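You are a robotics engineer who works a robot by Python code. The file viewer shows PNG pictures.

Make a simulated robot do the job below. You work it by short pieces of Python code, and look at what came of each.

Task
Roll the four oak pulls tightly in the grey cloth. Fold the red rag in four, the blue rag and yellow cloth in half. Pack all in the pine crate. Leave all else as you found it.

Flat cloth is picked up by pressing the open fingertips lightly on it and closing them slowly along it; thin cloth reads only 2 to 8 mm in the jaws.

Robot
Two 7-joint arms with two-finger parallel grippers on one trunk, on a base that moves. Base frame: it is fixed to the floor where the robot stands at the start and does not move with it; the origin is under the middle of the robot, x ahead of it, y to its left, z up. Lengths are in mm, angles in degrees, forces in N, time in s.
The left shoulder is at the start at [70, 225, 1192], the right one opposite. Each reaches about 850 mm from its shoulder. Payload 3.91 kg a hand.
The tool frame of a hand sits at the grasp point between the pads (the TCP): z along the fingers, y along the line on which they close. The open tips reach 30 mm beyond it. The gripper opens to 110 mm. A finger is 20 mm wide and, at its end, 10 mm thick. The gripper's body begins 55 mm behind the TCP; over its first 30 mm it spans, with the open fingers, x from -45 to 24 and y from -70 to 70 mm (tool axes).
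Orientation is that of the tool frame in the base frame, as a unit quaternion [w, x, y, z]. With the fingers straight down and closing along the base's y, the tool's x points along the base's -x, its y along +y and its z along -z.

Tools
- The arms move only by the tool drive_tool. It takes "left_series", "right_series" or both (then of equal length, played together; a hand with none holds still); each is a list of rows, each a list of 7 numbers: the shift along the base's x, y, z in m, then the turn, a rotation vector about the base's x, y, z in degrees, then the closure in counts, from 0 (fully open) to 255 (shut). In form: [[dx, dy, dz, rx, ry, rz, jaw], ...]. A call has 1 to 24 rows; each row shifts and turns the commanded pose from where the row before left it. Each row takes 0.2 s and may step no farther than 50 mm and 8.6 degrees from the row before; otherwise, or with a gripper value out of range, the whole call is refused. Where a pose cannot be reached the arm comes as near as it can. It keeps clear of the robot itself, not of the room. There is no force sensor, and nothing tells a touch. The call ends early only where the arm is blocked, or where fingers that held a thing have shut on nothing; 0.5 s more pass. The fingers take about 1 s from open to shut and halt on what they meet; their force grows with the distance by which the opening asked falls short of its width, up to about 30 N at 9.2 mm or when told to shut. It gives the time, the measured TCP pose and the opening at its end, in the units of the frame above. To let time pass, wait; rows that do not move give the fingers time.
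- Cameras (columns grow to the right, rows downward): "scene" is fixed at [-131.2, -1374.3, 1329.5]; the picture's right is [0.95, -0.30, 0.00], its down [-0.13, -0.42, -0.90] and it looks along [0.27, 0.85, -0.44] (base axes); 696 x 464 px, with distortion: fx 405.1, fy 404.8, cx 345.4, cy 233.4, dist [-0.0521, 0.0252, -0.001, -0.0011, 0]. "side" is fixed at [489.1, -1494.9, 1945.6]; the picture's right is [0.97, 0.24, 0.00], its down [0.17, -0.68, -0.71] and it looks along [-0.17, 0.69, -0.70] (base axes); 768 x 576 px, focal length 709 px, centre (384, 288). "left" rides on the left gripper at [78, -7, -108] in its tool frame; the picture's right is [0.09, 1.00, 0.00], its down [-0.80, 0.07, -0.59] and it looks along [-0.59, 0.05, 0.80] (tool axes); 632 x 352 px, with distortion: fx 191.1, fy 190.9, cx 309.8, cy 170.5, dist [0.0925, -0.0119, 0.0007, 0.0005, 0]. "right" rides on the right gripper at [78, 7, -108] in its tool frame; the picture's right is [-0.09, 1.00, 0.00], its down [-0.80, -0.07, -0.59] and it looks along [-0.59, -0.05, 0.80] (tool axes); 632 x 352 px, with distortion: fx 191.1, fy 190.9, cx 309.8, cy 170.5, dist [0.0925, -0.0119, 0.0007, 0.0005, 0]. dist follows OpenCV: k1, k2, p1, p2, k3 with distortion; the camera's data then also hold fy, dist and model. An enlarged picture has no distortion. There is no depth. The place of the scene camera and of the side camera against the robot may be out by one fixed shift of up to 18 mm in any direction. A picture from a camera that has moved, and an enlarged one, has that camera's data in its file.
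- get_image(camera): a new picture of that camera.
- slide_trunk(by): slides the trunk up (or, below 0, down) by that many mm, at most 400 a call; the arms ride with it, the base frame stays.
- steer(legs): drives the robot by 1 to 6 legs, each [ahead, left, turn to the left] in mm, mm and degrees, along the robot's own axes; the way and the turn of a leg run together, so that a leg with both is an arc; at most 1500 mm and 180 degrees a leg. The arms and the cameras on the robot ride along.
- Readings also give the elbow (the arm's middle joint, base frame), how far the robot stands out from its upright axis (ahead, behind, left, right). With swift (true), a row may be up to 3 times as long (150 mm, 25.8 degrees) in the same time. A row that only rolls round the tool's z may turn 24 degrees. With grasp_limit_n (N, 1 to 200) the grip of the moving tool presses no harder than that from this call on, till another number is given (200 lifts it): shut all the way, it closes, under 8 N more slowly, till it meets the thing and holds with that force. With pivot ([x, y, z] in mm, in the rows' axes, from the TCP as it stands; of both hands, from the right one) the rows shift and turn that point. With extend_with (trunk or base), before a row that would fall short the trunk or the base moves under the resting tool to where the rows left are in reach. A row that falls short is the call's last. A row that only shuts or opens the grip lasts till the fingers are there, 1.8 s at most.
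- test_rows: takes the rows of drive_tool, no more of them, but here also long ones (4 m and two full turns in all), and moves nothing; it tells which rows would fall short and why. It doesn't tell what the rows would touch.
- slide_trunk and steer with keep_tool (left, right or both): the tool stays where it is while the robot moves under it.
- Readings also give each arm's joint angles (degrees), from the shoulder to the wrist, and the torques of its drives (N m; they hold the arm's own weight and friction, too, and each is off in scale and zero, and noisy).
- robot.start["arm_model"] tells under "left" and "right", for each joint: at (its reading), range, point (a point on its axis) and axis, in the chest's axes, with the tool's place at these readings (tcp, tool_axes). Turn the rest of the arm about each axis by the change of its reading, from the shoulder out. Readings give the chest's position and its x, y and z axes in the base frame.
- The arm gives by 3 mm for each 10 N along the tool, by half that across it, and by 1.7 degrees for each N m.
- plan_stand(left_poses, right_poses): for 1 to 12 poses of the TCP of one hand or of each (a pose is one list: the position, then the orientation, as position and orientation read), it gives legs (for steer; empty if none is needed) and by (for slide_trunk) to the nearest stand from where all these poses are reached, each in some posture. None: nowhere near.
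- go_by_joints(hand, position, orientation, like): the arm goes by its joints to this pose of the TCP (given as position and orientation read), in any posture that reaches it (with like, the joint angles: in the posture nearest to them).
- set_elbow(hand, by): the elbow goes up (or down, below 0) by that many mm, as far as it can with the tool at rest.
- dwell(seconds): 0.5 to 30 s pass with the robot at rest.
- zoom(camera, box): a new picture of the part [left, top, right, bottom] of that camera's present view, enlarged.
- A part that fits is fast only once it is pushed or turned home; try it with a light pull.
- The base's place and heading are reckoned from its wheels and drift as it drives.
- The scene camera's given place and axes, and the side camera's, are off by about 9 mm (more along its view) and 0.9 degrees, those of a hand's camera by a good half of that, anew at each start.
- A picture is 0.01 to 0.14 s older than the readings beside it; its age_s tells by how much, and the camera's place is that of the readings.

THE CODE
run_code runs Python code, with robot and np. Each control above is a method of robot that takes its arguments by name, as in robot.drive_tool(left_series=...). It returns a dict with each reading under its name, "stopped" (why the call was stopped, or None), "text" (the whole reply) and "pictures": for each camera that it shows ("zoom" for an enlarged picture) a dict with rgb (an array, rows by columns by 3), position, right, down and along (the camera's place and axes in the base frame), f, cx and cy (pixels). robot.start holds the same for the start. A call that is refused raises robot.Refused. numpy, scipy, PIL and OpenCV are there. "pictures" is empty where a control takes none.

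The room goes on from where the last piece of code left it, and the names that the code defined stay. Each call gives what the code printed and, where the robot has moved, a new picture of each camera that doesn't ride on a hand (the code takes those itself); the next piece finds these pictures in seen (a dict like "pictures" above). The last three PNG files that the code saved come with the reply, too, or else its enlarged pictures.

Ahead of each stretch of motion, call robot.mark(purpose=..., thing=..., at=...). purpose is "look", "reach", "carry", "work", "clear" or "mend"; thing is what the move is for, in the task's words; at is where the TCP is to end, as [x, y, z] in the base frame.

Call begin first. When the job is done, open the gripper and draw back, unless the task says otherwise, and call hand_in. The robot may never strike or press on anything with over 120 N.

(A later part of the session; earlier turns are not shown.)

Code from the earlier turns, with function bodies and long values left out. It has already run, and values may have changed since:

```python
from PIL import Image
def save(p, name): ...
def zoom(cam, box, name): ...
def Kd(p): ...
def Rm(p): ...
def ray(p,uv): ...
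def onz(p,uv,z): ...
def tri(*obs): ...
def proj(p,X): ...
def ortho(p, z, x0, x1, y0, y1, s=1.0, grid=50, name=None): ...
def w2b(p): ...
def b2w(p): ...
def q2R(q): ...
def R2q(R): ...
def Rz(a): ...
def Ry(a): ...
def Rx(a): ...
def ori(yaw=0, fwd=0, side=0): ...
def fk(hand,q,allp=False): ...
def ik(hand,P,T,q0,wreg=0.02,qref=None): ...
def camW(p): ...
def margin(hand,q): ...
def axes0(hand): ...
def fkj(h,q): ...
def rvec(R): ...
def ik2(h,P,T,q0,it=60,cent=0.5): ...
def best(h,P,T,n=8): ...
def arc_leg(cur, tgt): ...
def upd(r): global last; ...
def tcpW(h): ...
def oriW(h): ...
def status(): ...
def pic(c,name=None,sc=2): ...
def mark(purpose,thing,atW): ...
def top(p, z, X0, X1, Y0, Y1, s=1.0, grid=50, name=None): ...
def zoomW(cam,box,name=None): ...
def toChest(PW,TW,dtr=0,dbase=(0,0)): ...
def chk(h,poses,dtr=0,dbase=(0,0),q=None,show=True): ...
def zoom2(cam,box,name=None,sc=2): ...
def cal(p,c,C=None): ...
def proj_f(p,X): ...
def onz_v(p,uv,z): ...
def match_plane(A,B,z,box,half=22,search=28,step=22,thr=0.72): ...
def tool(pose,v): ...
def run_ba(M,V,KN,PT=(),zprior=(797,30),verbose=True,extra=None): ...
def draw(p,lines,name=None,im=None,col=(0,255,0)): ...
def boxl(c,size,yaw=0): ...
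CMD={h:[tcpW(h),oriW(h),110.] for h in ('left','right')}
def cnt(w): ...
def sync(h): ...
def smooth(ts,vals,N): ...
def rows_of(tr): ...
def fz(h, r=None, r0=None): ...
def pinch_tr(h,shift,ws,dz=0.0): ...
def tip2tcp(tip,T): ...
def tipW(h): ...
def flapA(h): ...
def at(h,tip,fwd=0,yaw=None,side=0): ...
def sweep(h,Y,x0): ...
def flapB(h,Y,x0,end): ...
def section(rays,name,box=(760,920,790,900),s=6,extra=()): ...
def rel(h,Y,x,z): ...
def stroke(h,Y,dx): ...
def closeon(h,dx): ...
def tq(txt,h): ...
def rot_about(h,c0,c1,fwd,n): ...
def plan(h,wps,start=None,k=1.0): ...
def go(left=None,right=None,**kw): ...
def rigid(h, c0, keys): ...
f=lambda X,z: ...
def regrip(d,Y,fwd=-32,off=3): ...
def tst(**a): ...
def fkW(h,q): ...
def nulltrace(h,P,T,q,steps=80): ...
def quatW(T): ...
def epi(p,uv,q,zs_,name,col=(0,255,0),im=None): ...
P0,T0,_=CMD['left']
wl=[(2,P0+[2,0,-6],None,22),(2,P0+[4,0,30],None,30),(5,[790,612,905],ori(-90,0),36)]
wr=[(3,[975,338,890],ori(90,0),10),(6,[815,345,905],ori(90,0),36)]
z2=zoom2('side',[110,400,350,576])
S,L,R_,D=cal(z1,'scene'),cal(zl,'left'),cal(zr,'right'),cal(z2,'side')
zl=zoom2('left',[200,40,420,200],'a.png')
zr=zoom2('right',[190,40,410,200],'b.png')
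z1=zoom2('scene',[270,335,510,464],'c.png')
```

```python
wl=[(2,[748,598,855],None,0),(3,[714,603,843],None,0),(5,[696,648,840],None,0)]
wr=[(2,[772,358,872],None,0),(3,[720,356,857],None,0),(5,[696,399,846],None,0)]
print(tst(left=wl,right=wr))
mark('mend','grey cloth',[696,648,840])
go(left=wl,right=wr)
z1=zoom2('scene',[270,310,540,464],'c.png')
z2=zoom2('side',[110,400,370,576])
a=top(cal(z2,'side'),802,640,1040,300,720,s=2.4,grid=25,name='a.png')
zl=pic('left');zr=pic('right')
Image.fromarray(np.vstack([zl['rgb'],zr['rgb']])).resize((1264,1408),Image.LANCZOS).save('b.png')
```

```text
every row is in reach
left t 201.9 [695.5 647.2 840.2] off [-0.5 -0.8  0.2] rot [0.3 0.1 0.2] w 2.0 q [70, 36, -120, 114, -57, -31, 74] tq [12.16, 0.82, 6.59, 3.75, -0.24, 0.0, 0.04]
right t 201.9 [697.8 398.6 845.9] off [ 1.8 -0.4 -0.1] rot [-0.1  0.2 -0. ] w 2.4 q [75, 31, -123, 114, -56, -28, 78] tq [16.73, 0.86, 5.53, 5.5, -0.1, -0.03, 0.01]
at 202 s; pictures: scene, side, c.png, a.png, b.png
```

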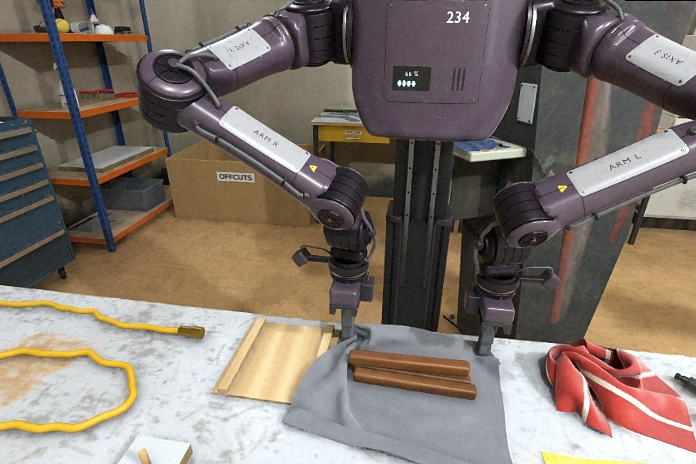

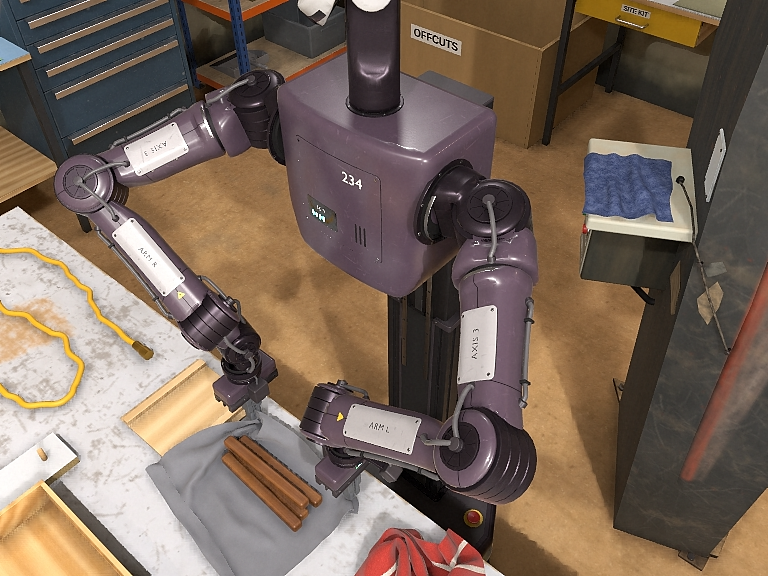

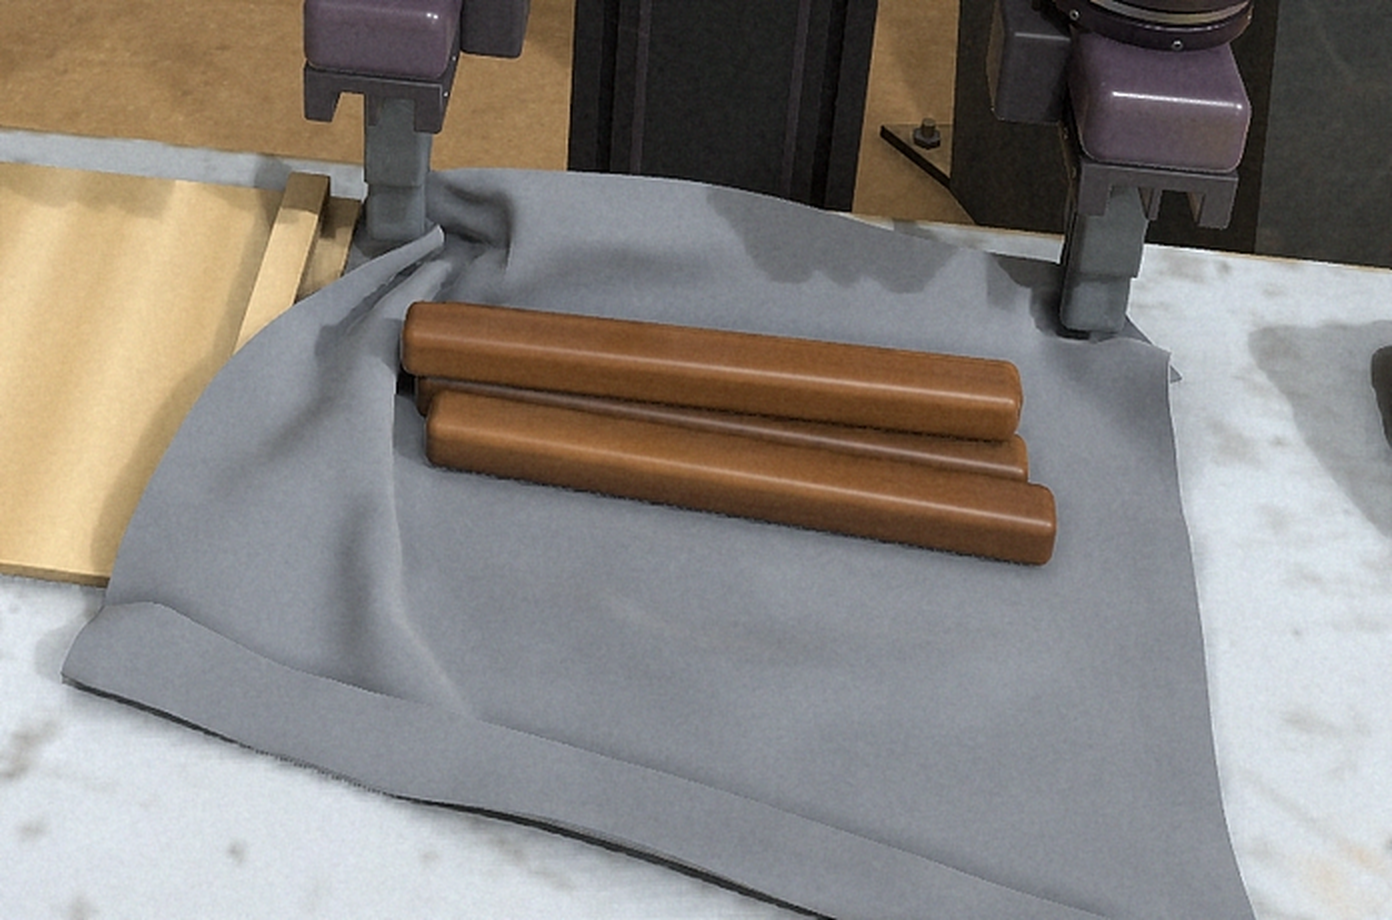

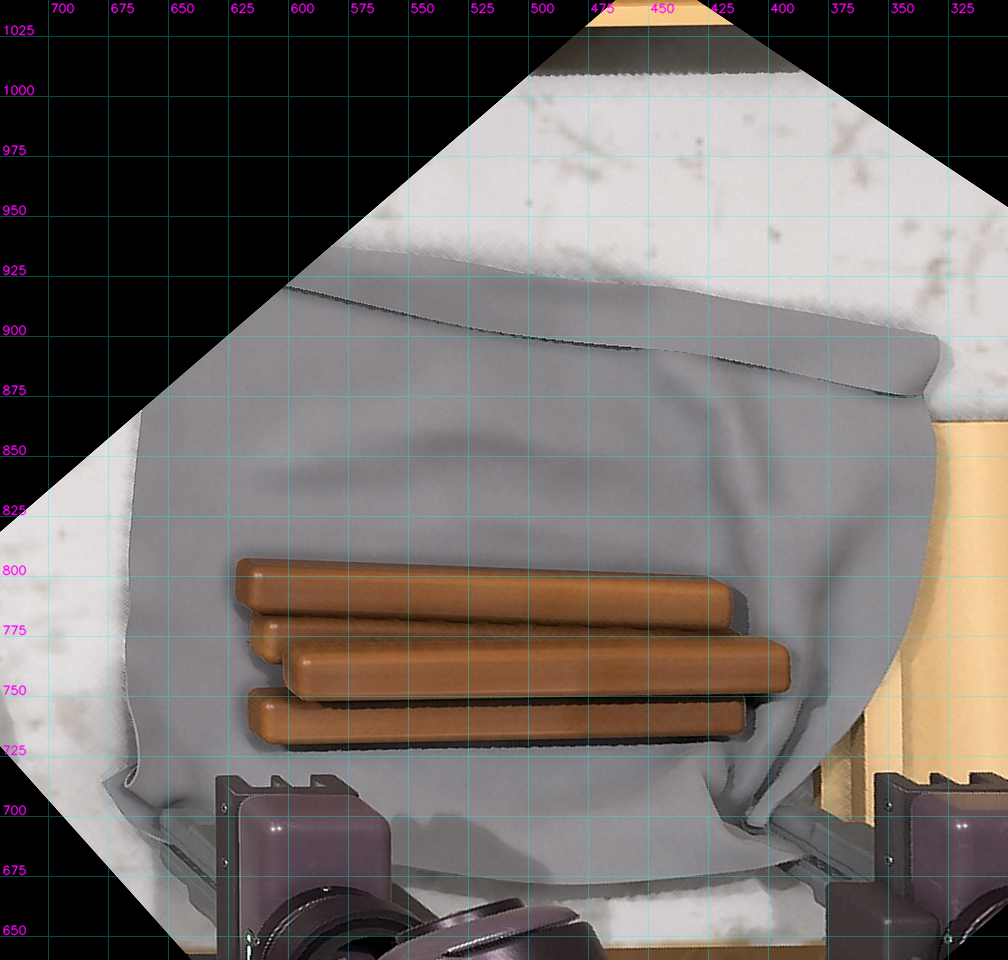

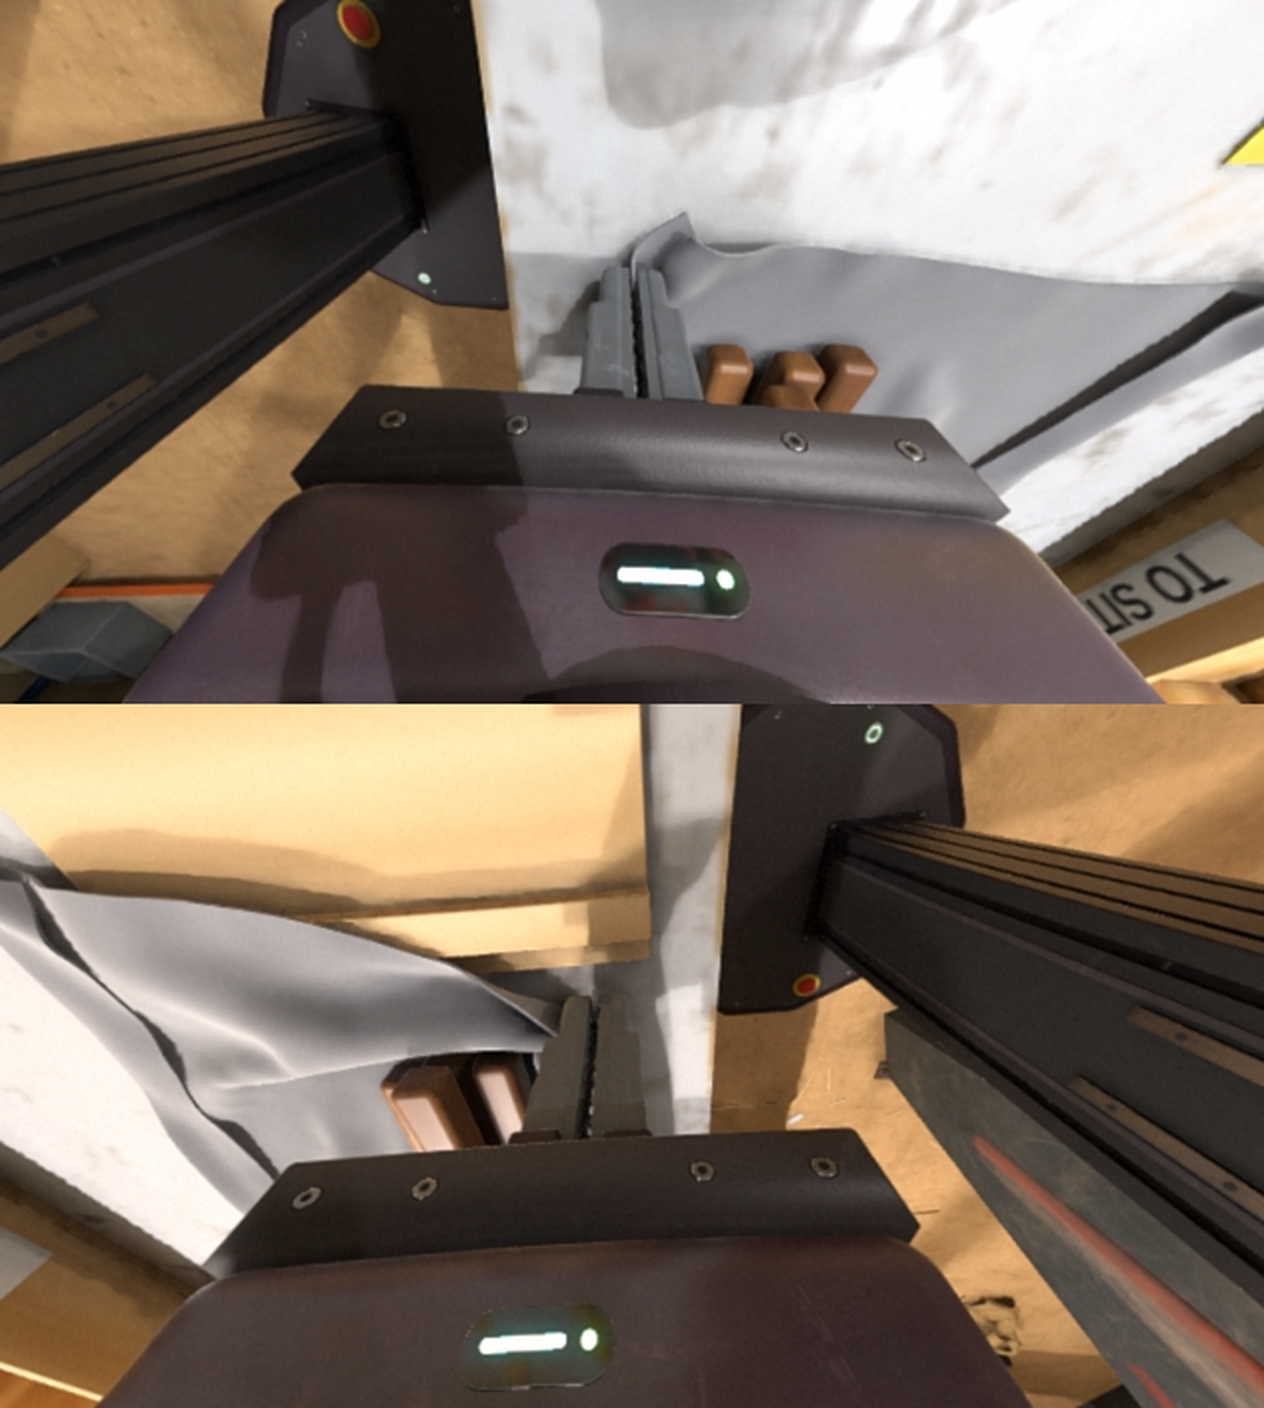

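```python
zs=zoom2('scene',[315,310,395,365],'a.png')
zd=zoom2('side',[215,390,295,450],'b.png')
zr=zoom2('right',[220,110,360,215],'c.png')
```

```text
at 202 s; pictures: a.png, b.png, c.png
```

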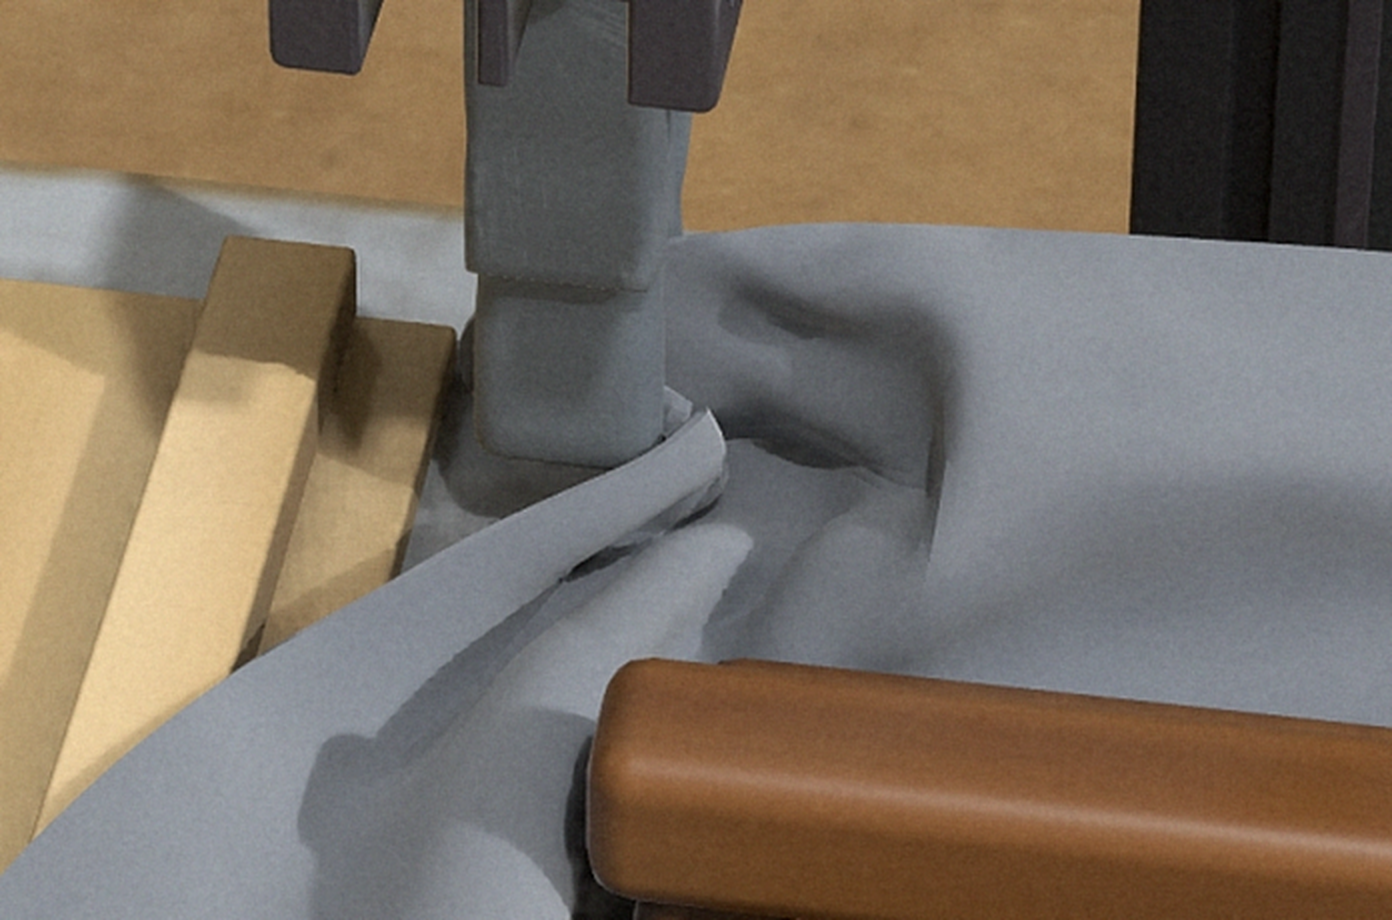

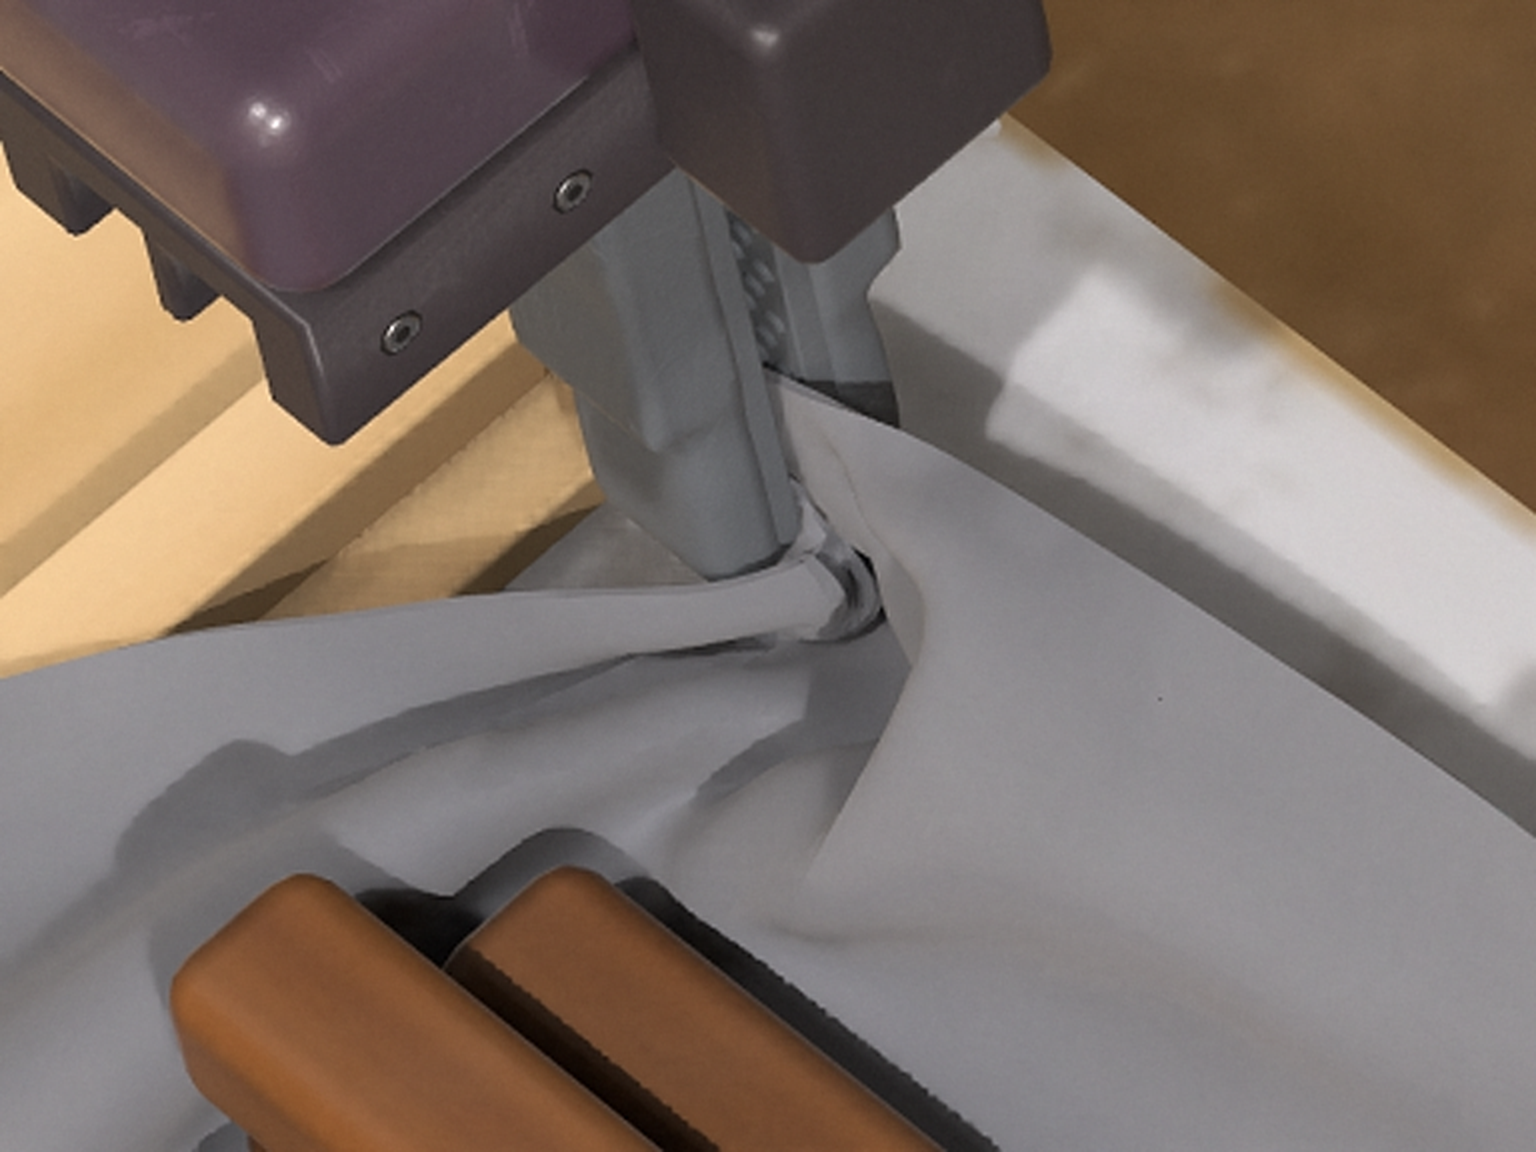

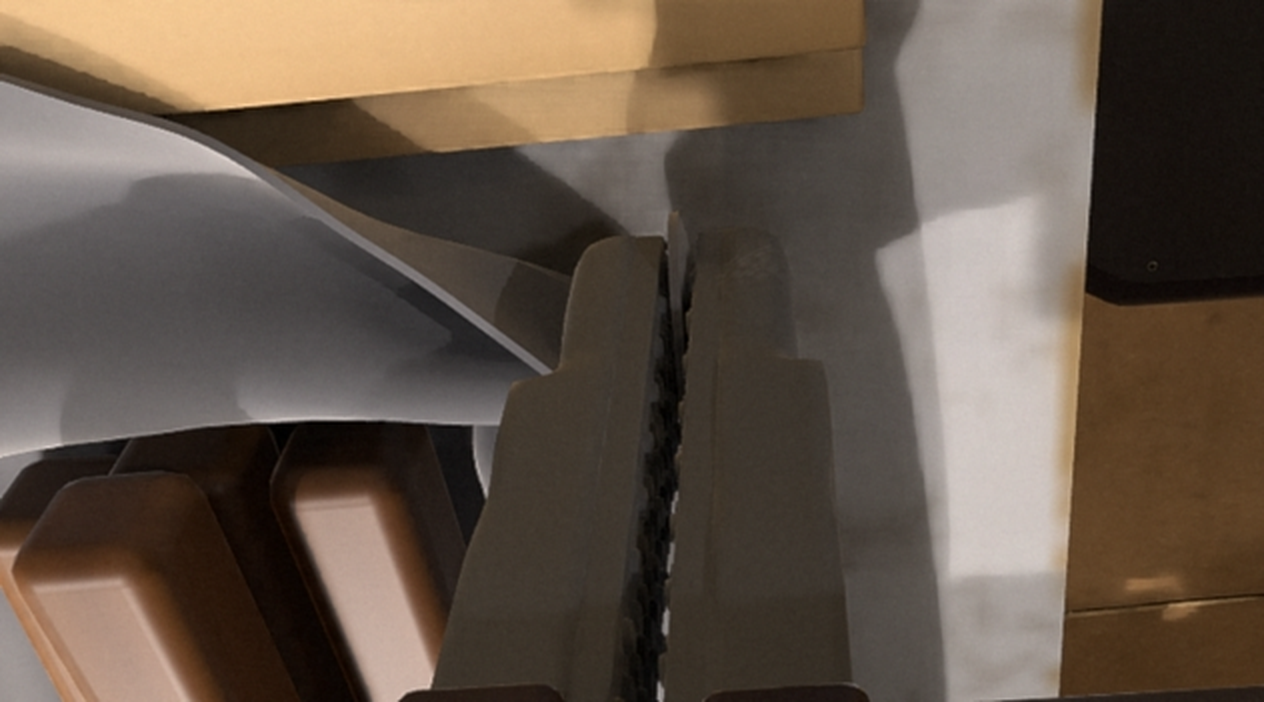

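```python
wl=[(2,[694,649,836],None,0),(3,[684,651,834],None,22),(2,[672,654,850],None,30),(3,[690,650,915],None,30)]
wr=[(2,[698,378,848],None,0),(3,[688,372,848],None,24),(2,[676,366,862],None,32),(3,[700,385,915],None,36)]
print(tst(left=wl,right=wr))
mark('mend','grey cloth',[690,650,915])
go(left=wl,right=wr)
z1=zoom2('scene',[270,310,540,464],'c.png')
z2=zoom2('side',[110,400,370,576])
a=top(cal(z2,'side'),802,640,1040,300,720,s=2.4,grid=25,name='a.png')
zl=pic('left');zr=pic('right')
Image.fromarray(np.vstack([zl['rgb'],zr['rgb']])).resize((1264,1408),Image.LANCZOS).save('b.png')
```

```text
every row is in reach
left t 204.4 [690.1 650.4 915.7] off [0.1 0.4 0.7] rot [0.2 0.1 0.1] w 30.0 q [79, 40, -116, 127, -68, -26, 85] tq [11.8, 0.32, 7.01, 3.15, 0.04, -0.24, -0.01]
right t 204.4 [702.2 384.7 915.4] off [ 2.2 -0.3  0.4] rot [ 0.2  0.1 -0. ] w 34.8 q [84, 37, -120, 125, -64, -23, 84] tq [16.32, 0.33, 5.53, 3.88, -0.05, 0.17, -0.08]
at 204 s; pictures: scene, side, c.png, a.png, b.png
```

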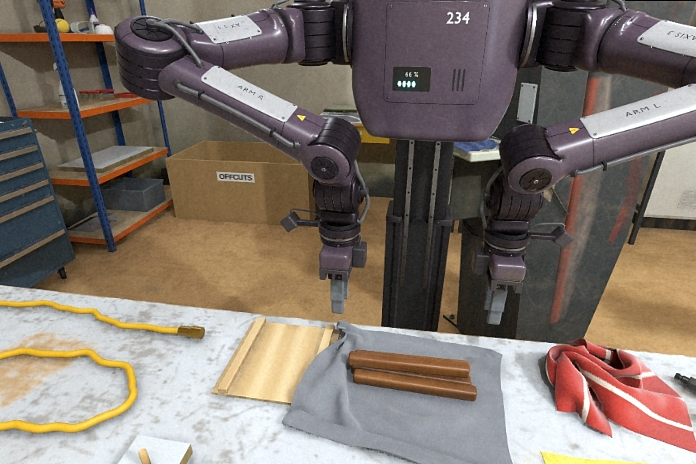

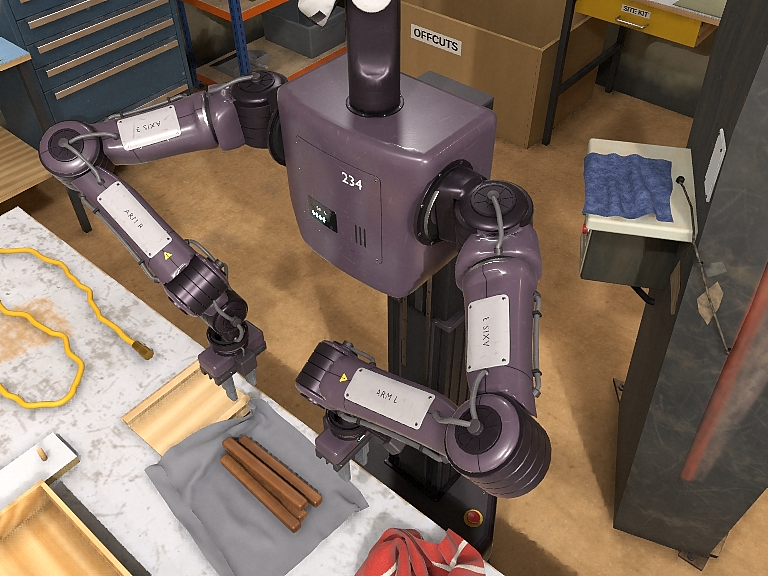

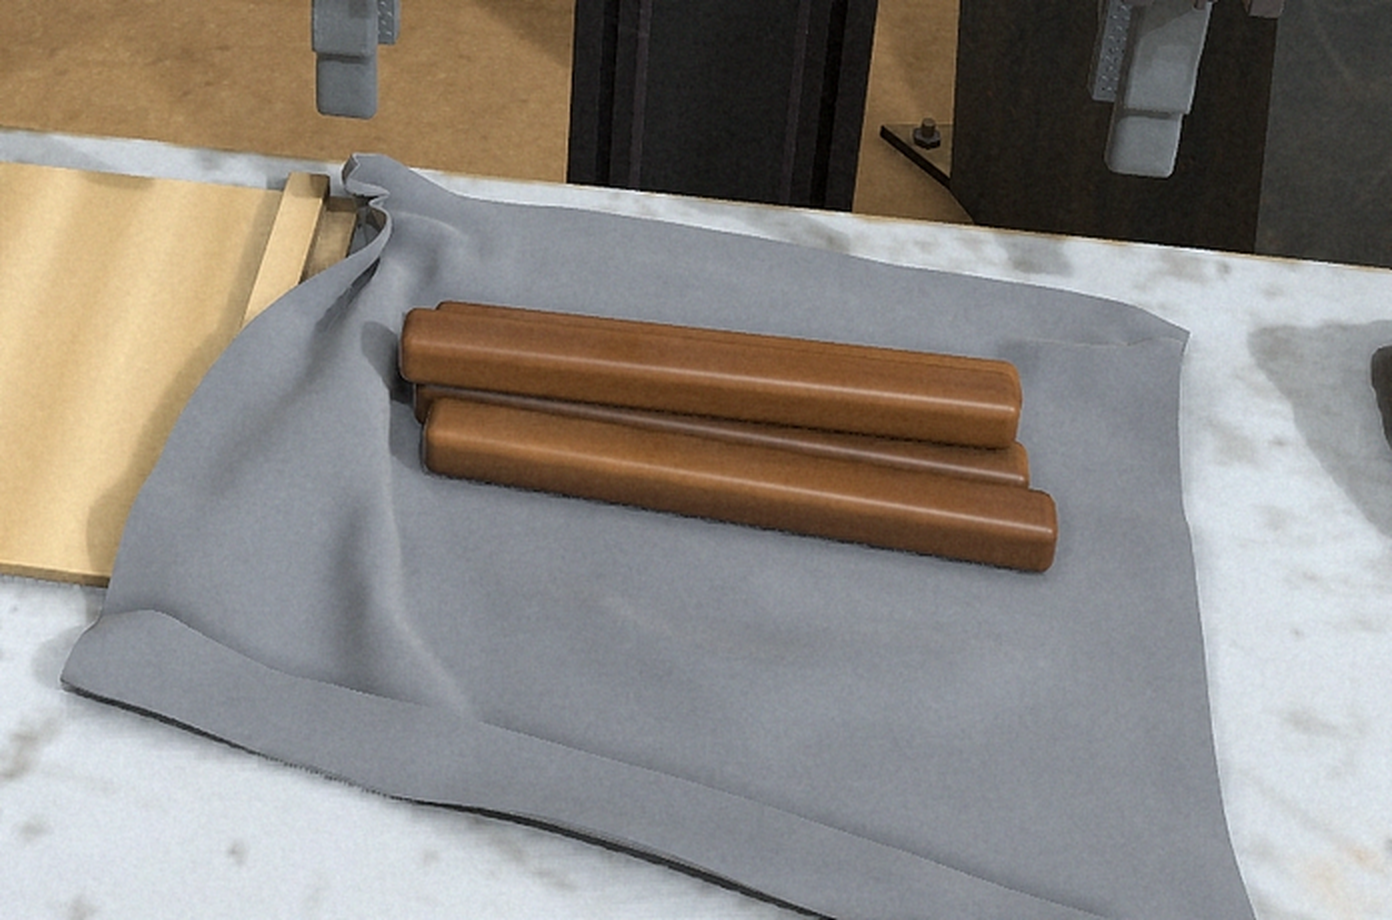

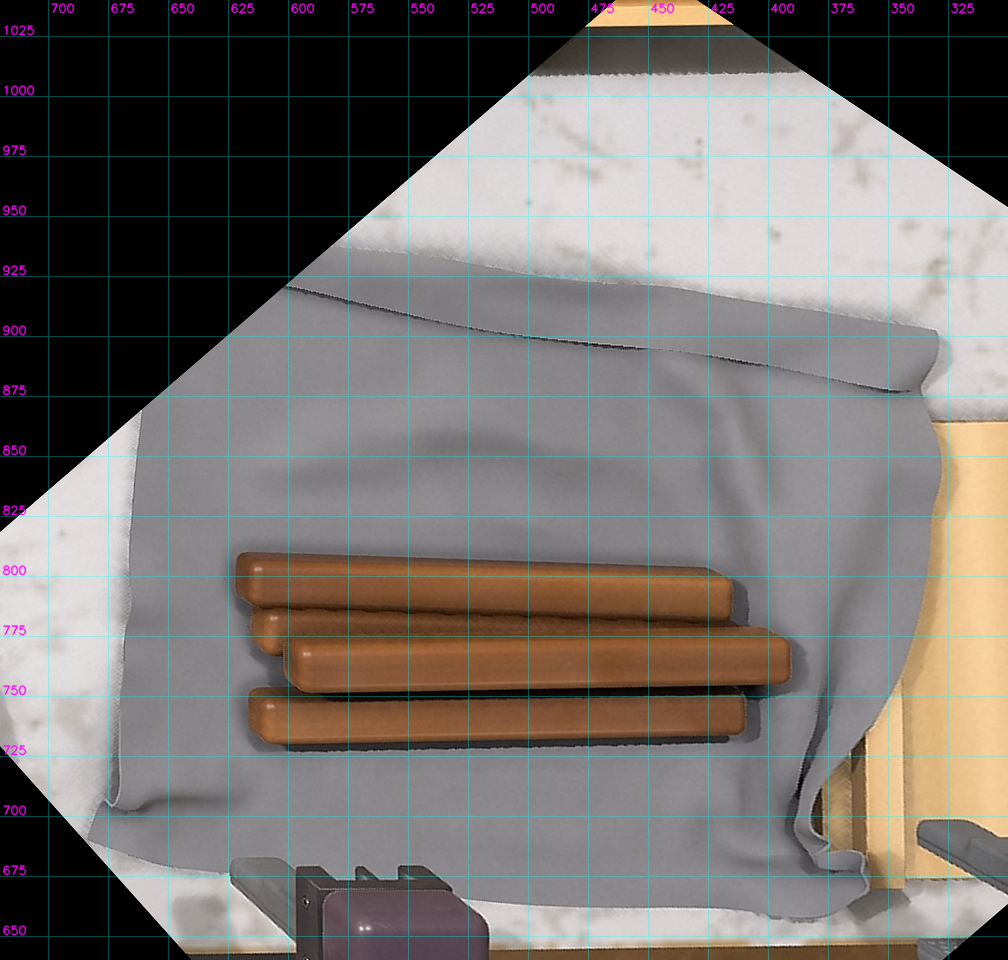

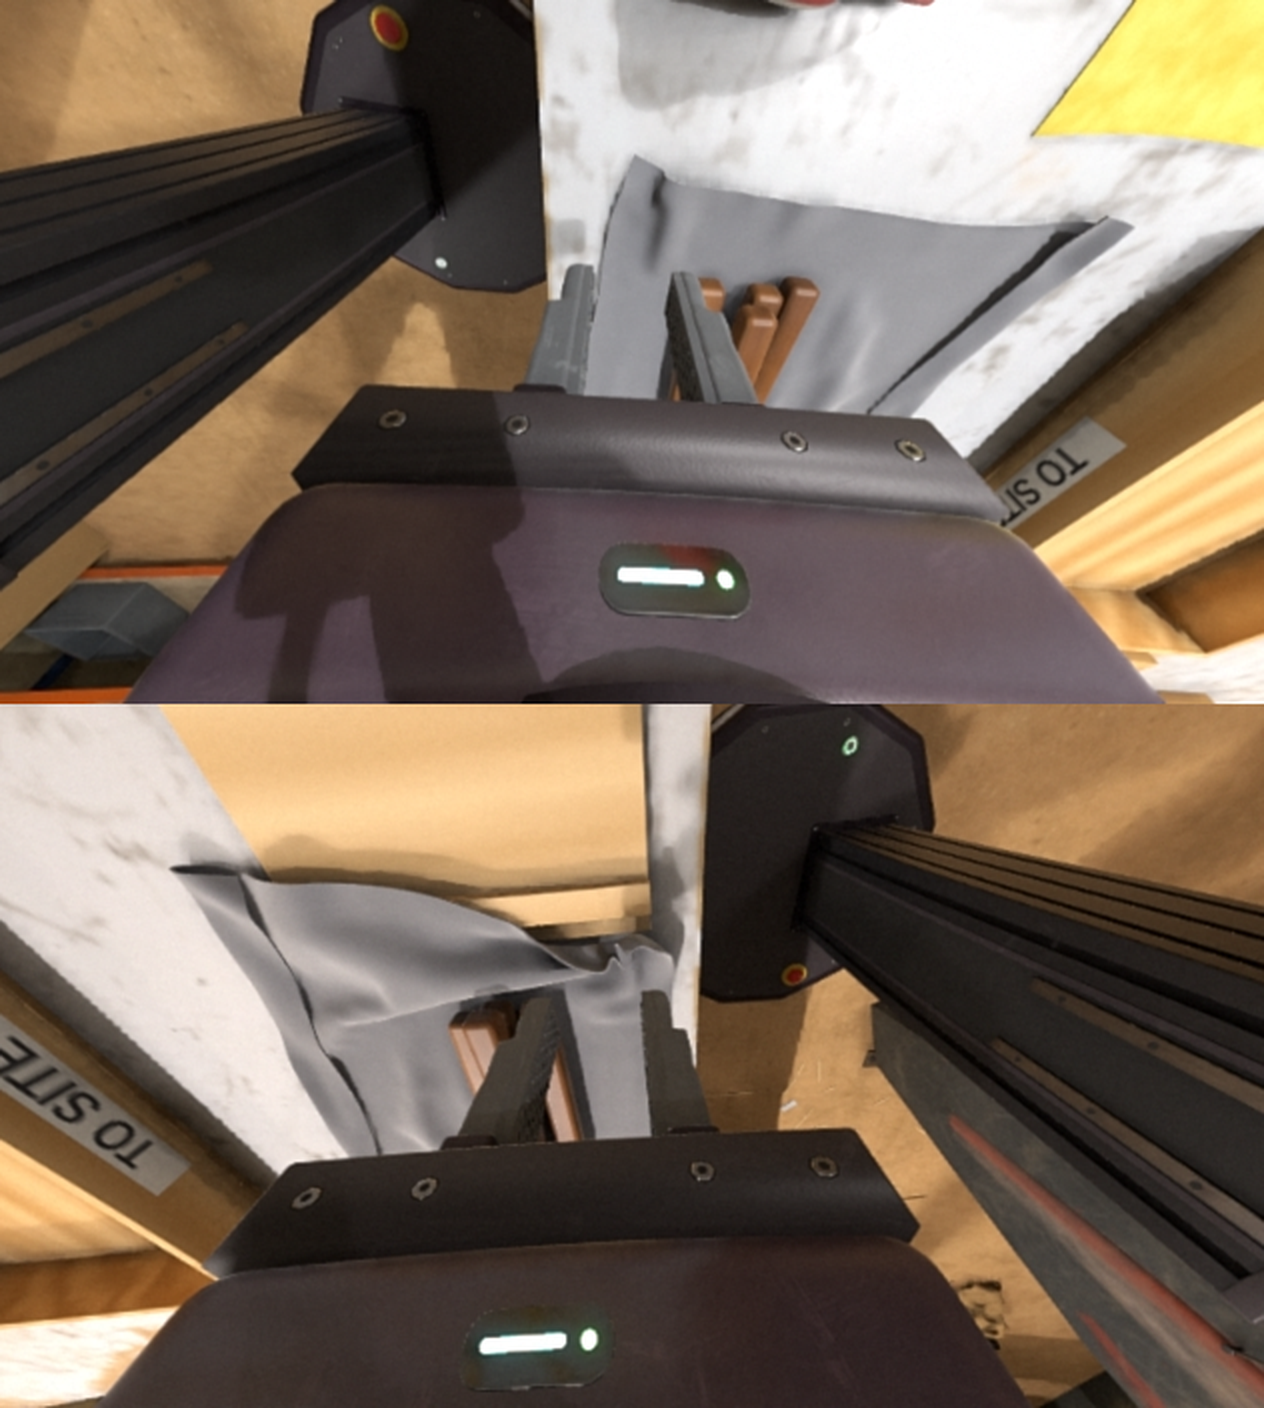

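```python
zd=zoom2('side',[205,425,335,545]);zs=zoom2('scene',[335,335,490,415])
D,S=cal(zd,'side'),cal(zs,'scene')
PU={'P4':([746,519,811.6],0.7),'P2':([777,519,811.6],-2.2),'P1':([798.5,524,811.6],-2.2),'P3':([773,516,831.6],1.2)}
def showP(PU):
    for p,nm in ((D,'a.png'),(S,'b.png')):
        im=None
        for k,(c,y) in PU.items():
            L_=boxl(c,[20,200,20],y);im=draw(p,[L_[1]]+L_[2:],im=im,col={'P4':(0,255,0),'P2':(0,255,255),'P1':(255,255,0),'P3':(255,0,255)}[k])
        Image.fromarray(im).save(nm)
showP(PU)
```

```text
at 204 s; pictures: a.png, b.png
```

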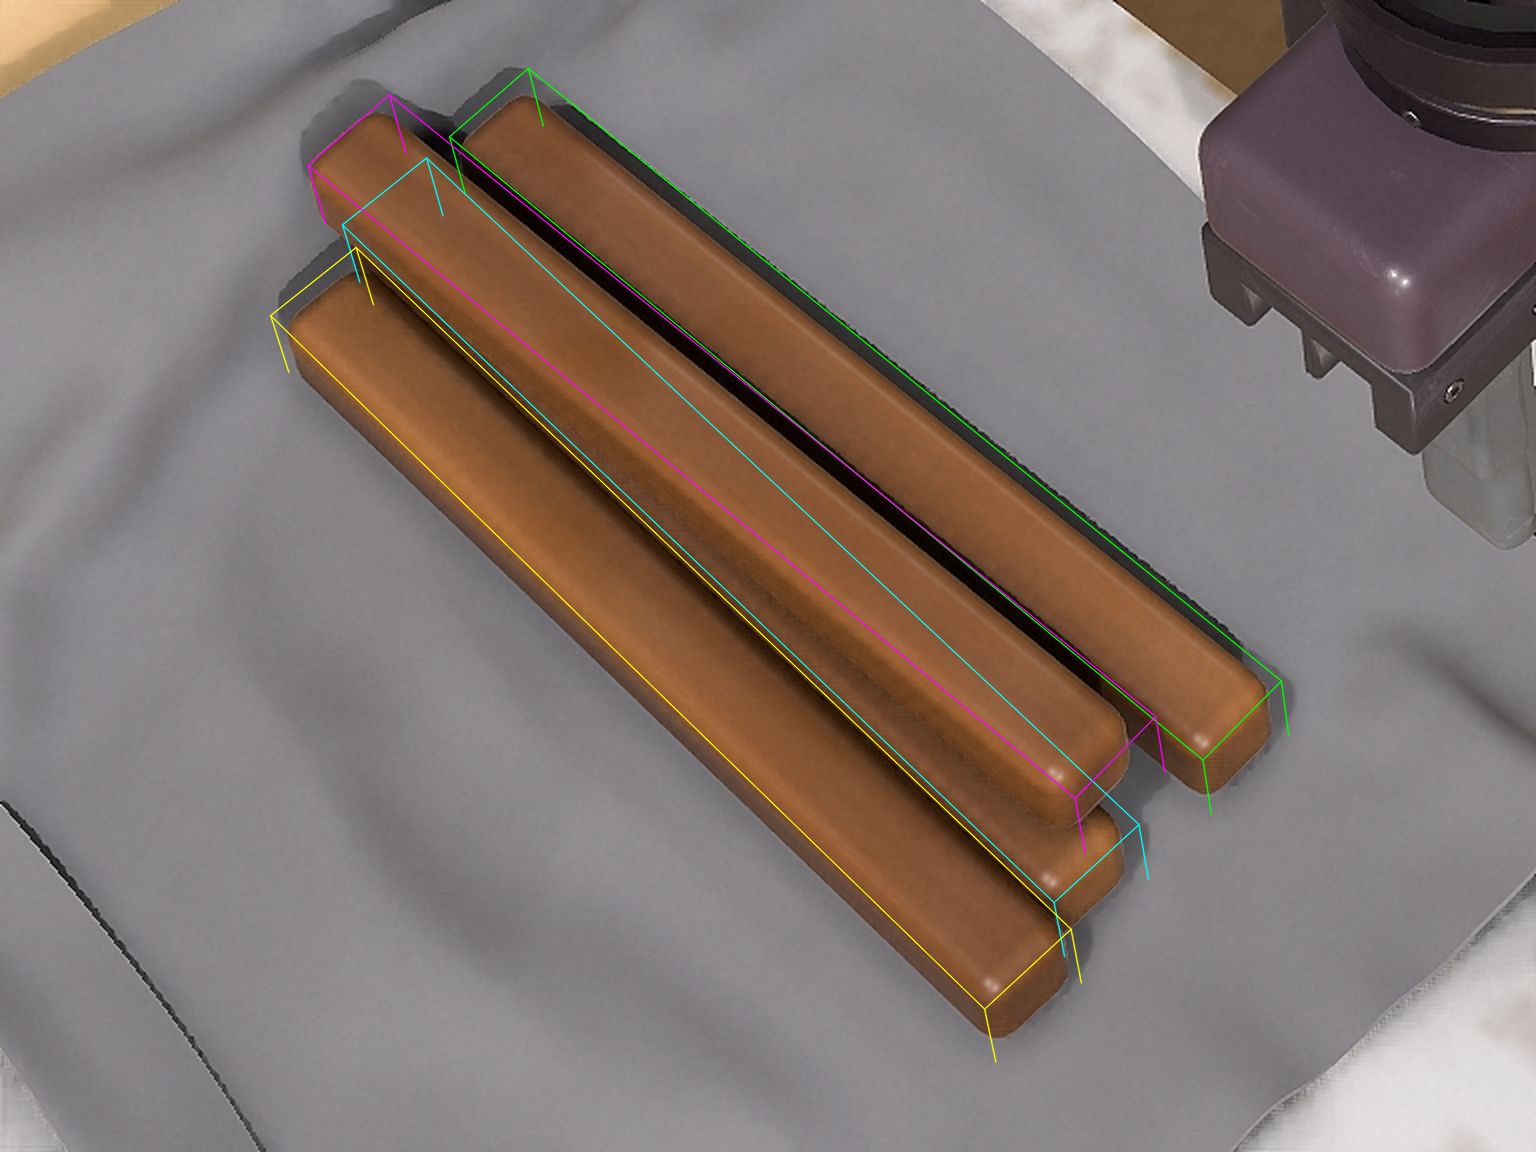

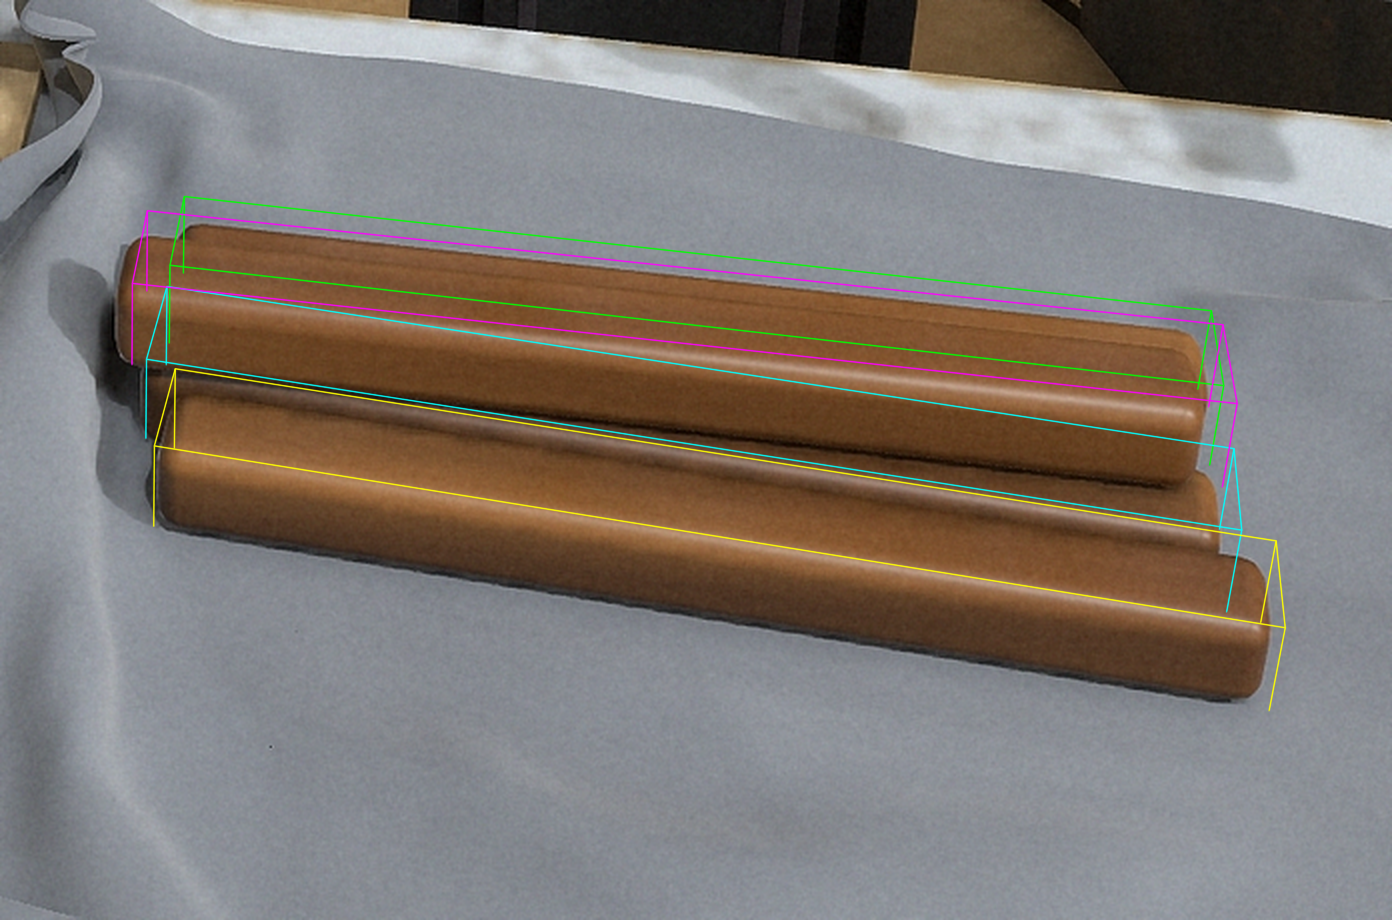

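```python
CMD['right'][0]=CMD['right'][0]+[2.1,-0.4,0]
mark('mend','oak pull',[775,513,856])
go(right=[(5,[773,508,888],ori(91.2,0),34),(3,[775,513,856],None,34),(3,None,None,0),(1,None,None,0)],grasp_limit_n=10)
print(last['right_gripper_width'])
if 16<last['right_gripper_width']<22:
    go(right=[(1,[773,513,863],None,0),(3,[718,519,862],ori(90.7,0),0),(3,[712.5,519.5,836.8],None,0),(2,None,None,26)])
    zd=zoom2('side',[205,400,365,545],'a.png');zr=zoom2('right',[190,20,430,200],'b.png')
```

```text
right t 209.0 [774.  513.  855.7] off [-1.   0.  -0.3] rot [-0.2  0.1 -0.2] w 19.6 q [76, 9, -116, 92, -63, -15, 81] tq [19.84, -0.2, 6.51, 2.41, 0.09, -0.05, -0.1]
19.6
right t 211.3 [712.  519.5 836.9] off [-0.5  0.   0.1] rot [-0.3  0.2 -0.2] w 25.6 q [71, 8, -118, 98, -62, -22, 88] tq [18.65, -0.77, 6.6, 4.34, -0.01, 0.08, -0.04]
at 211 s; pictures: scene, side, a.png, b.png
```

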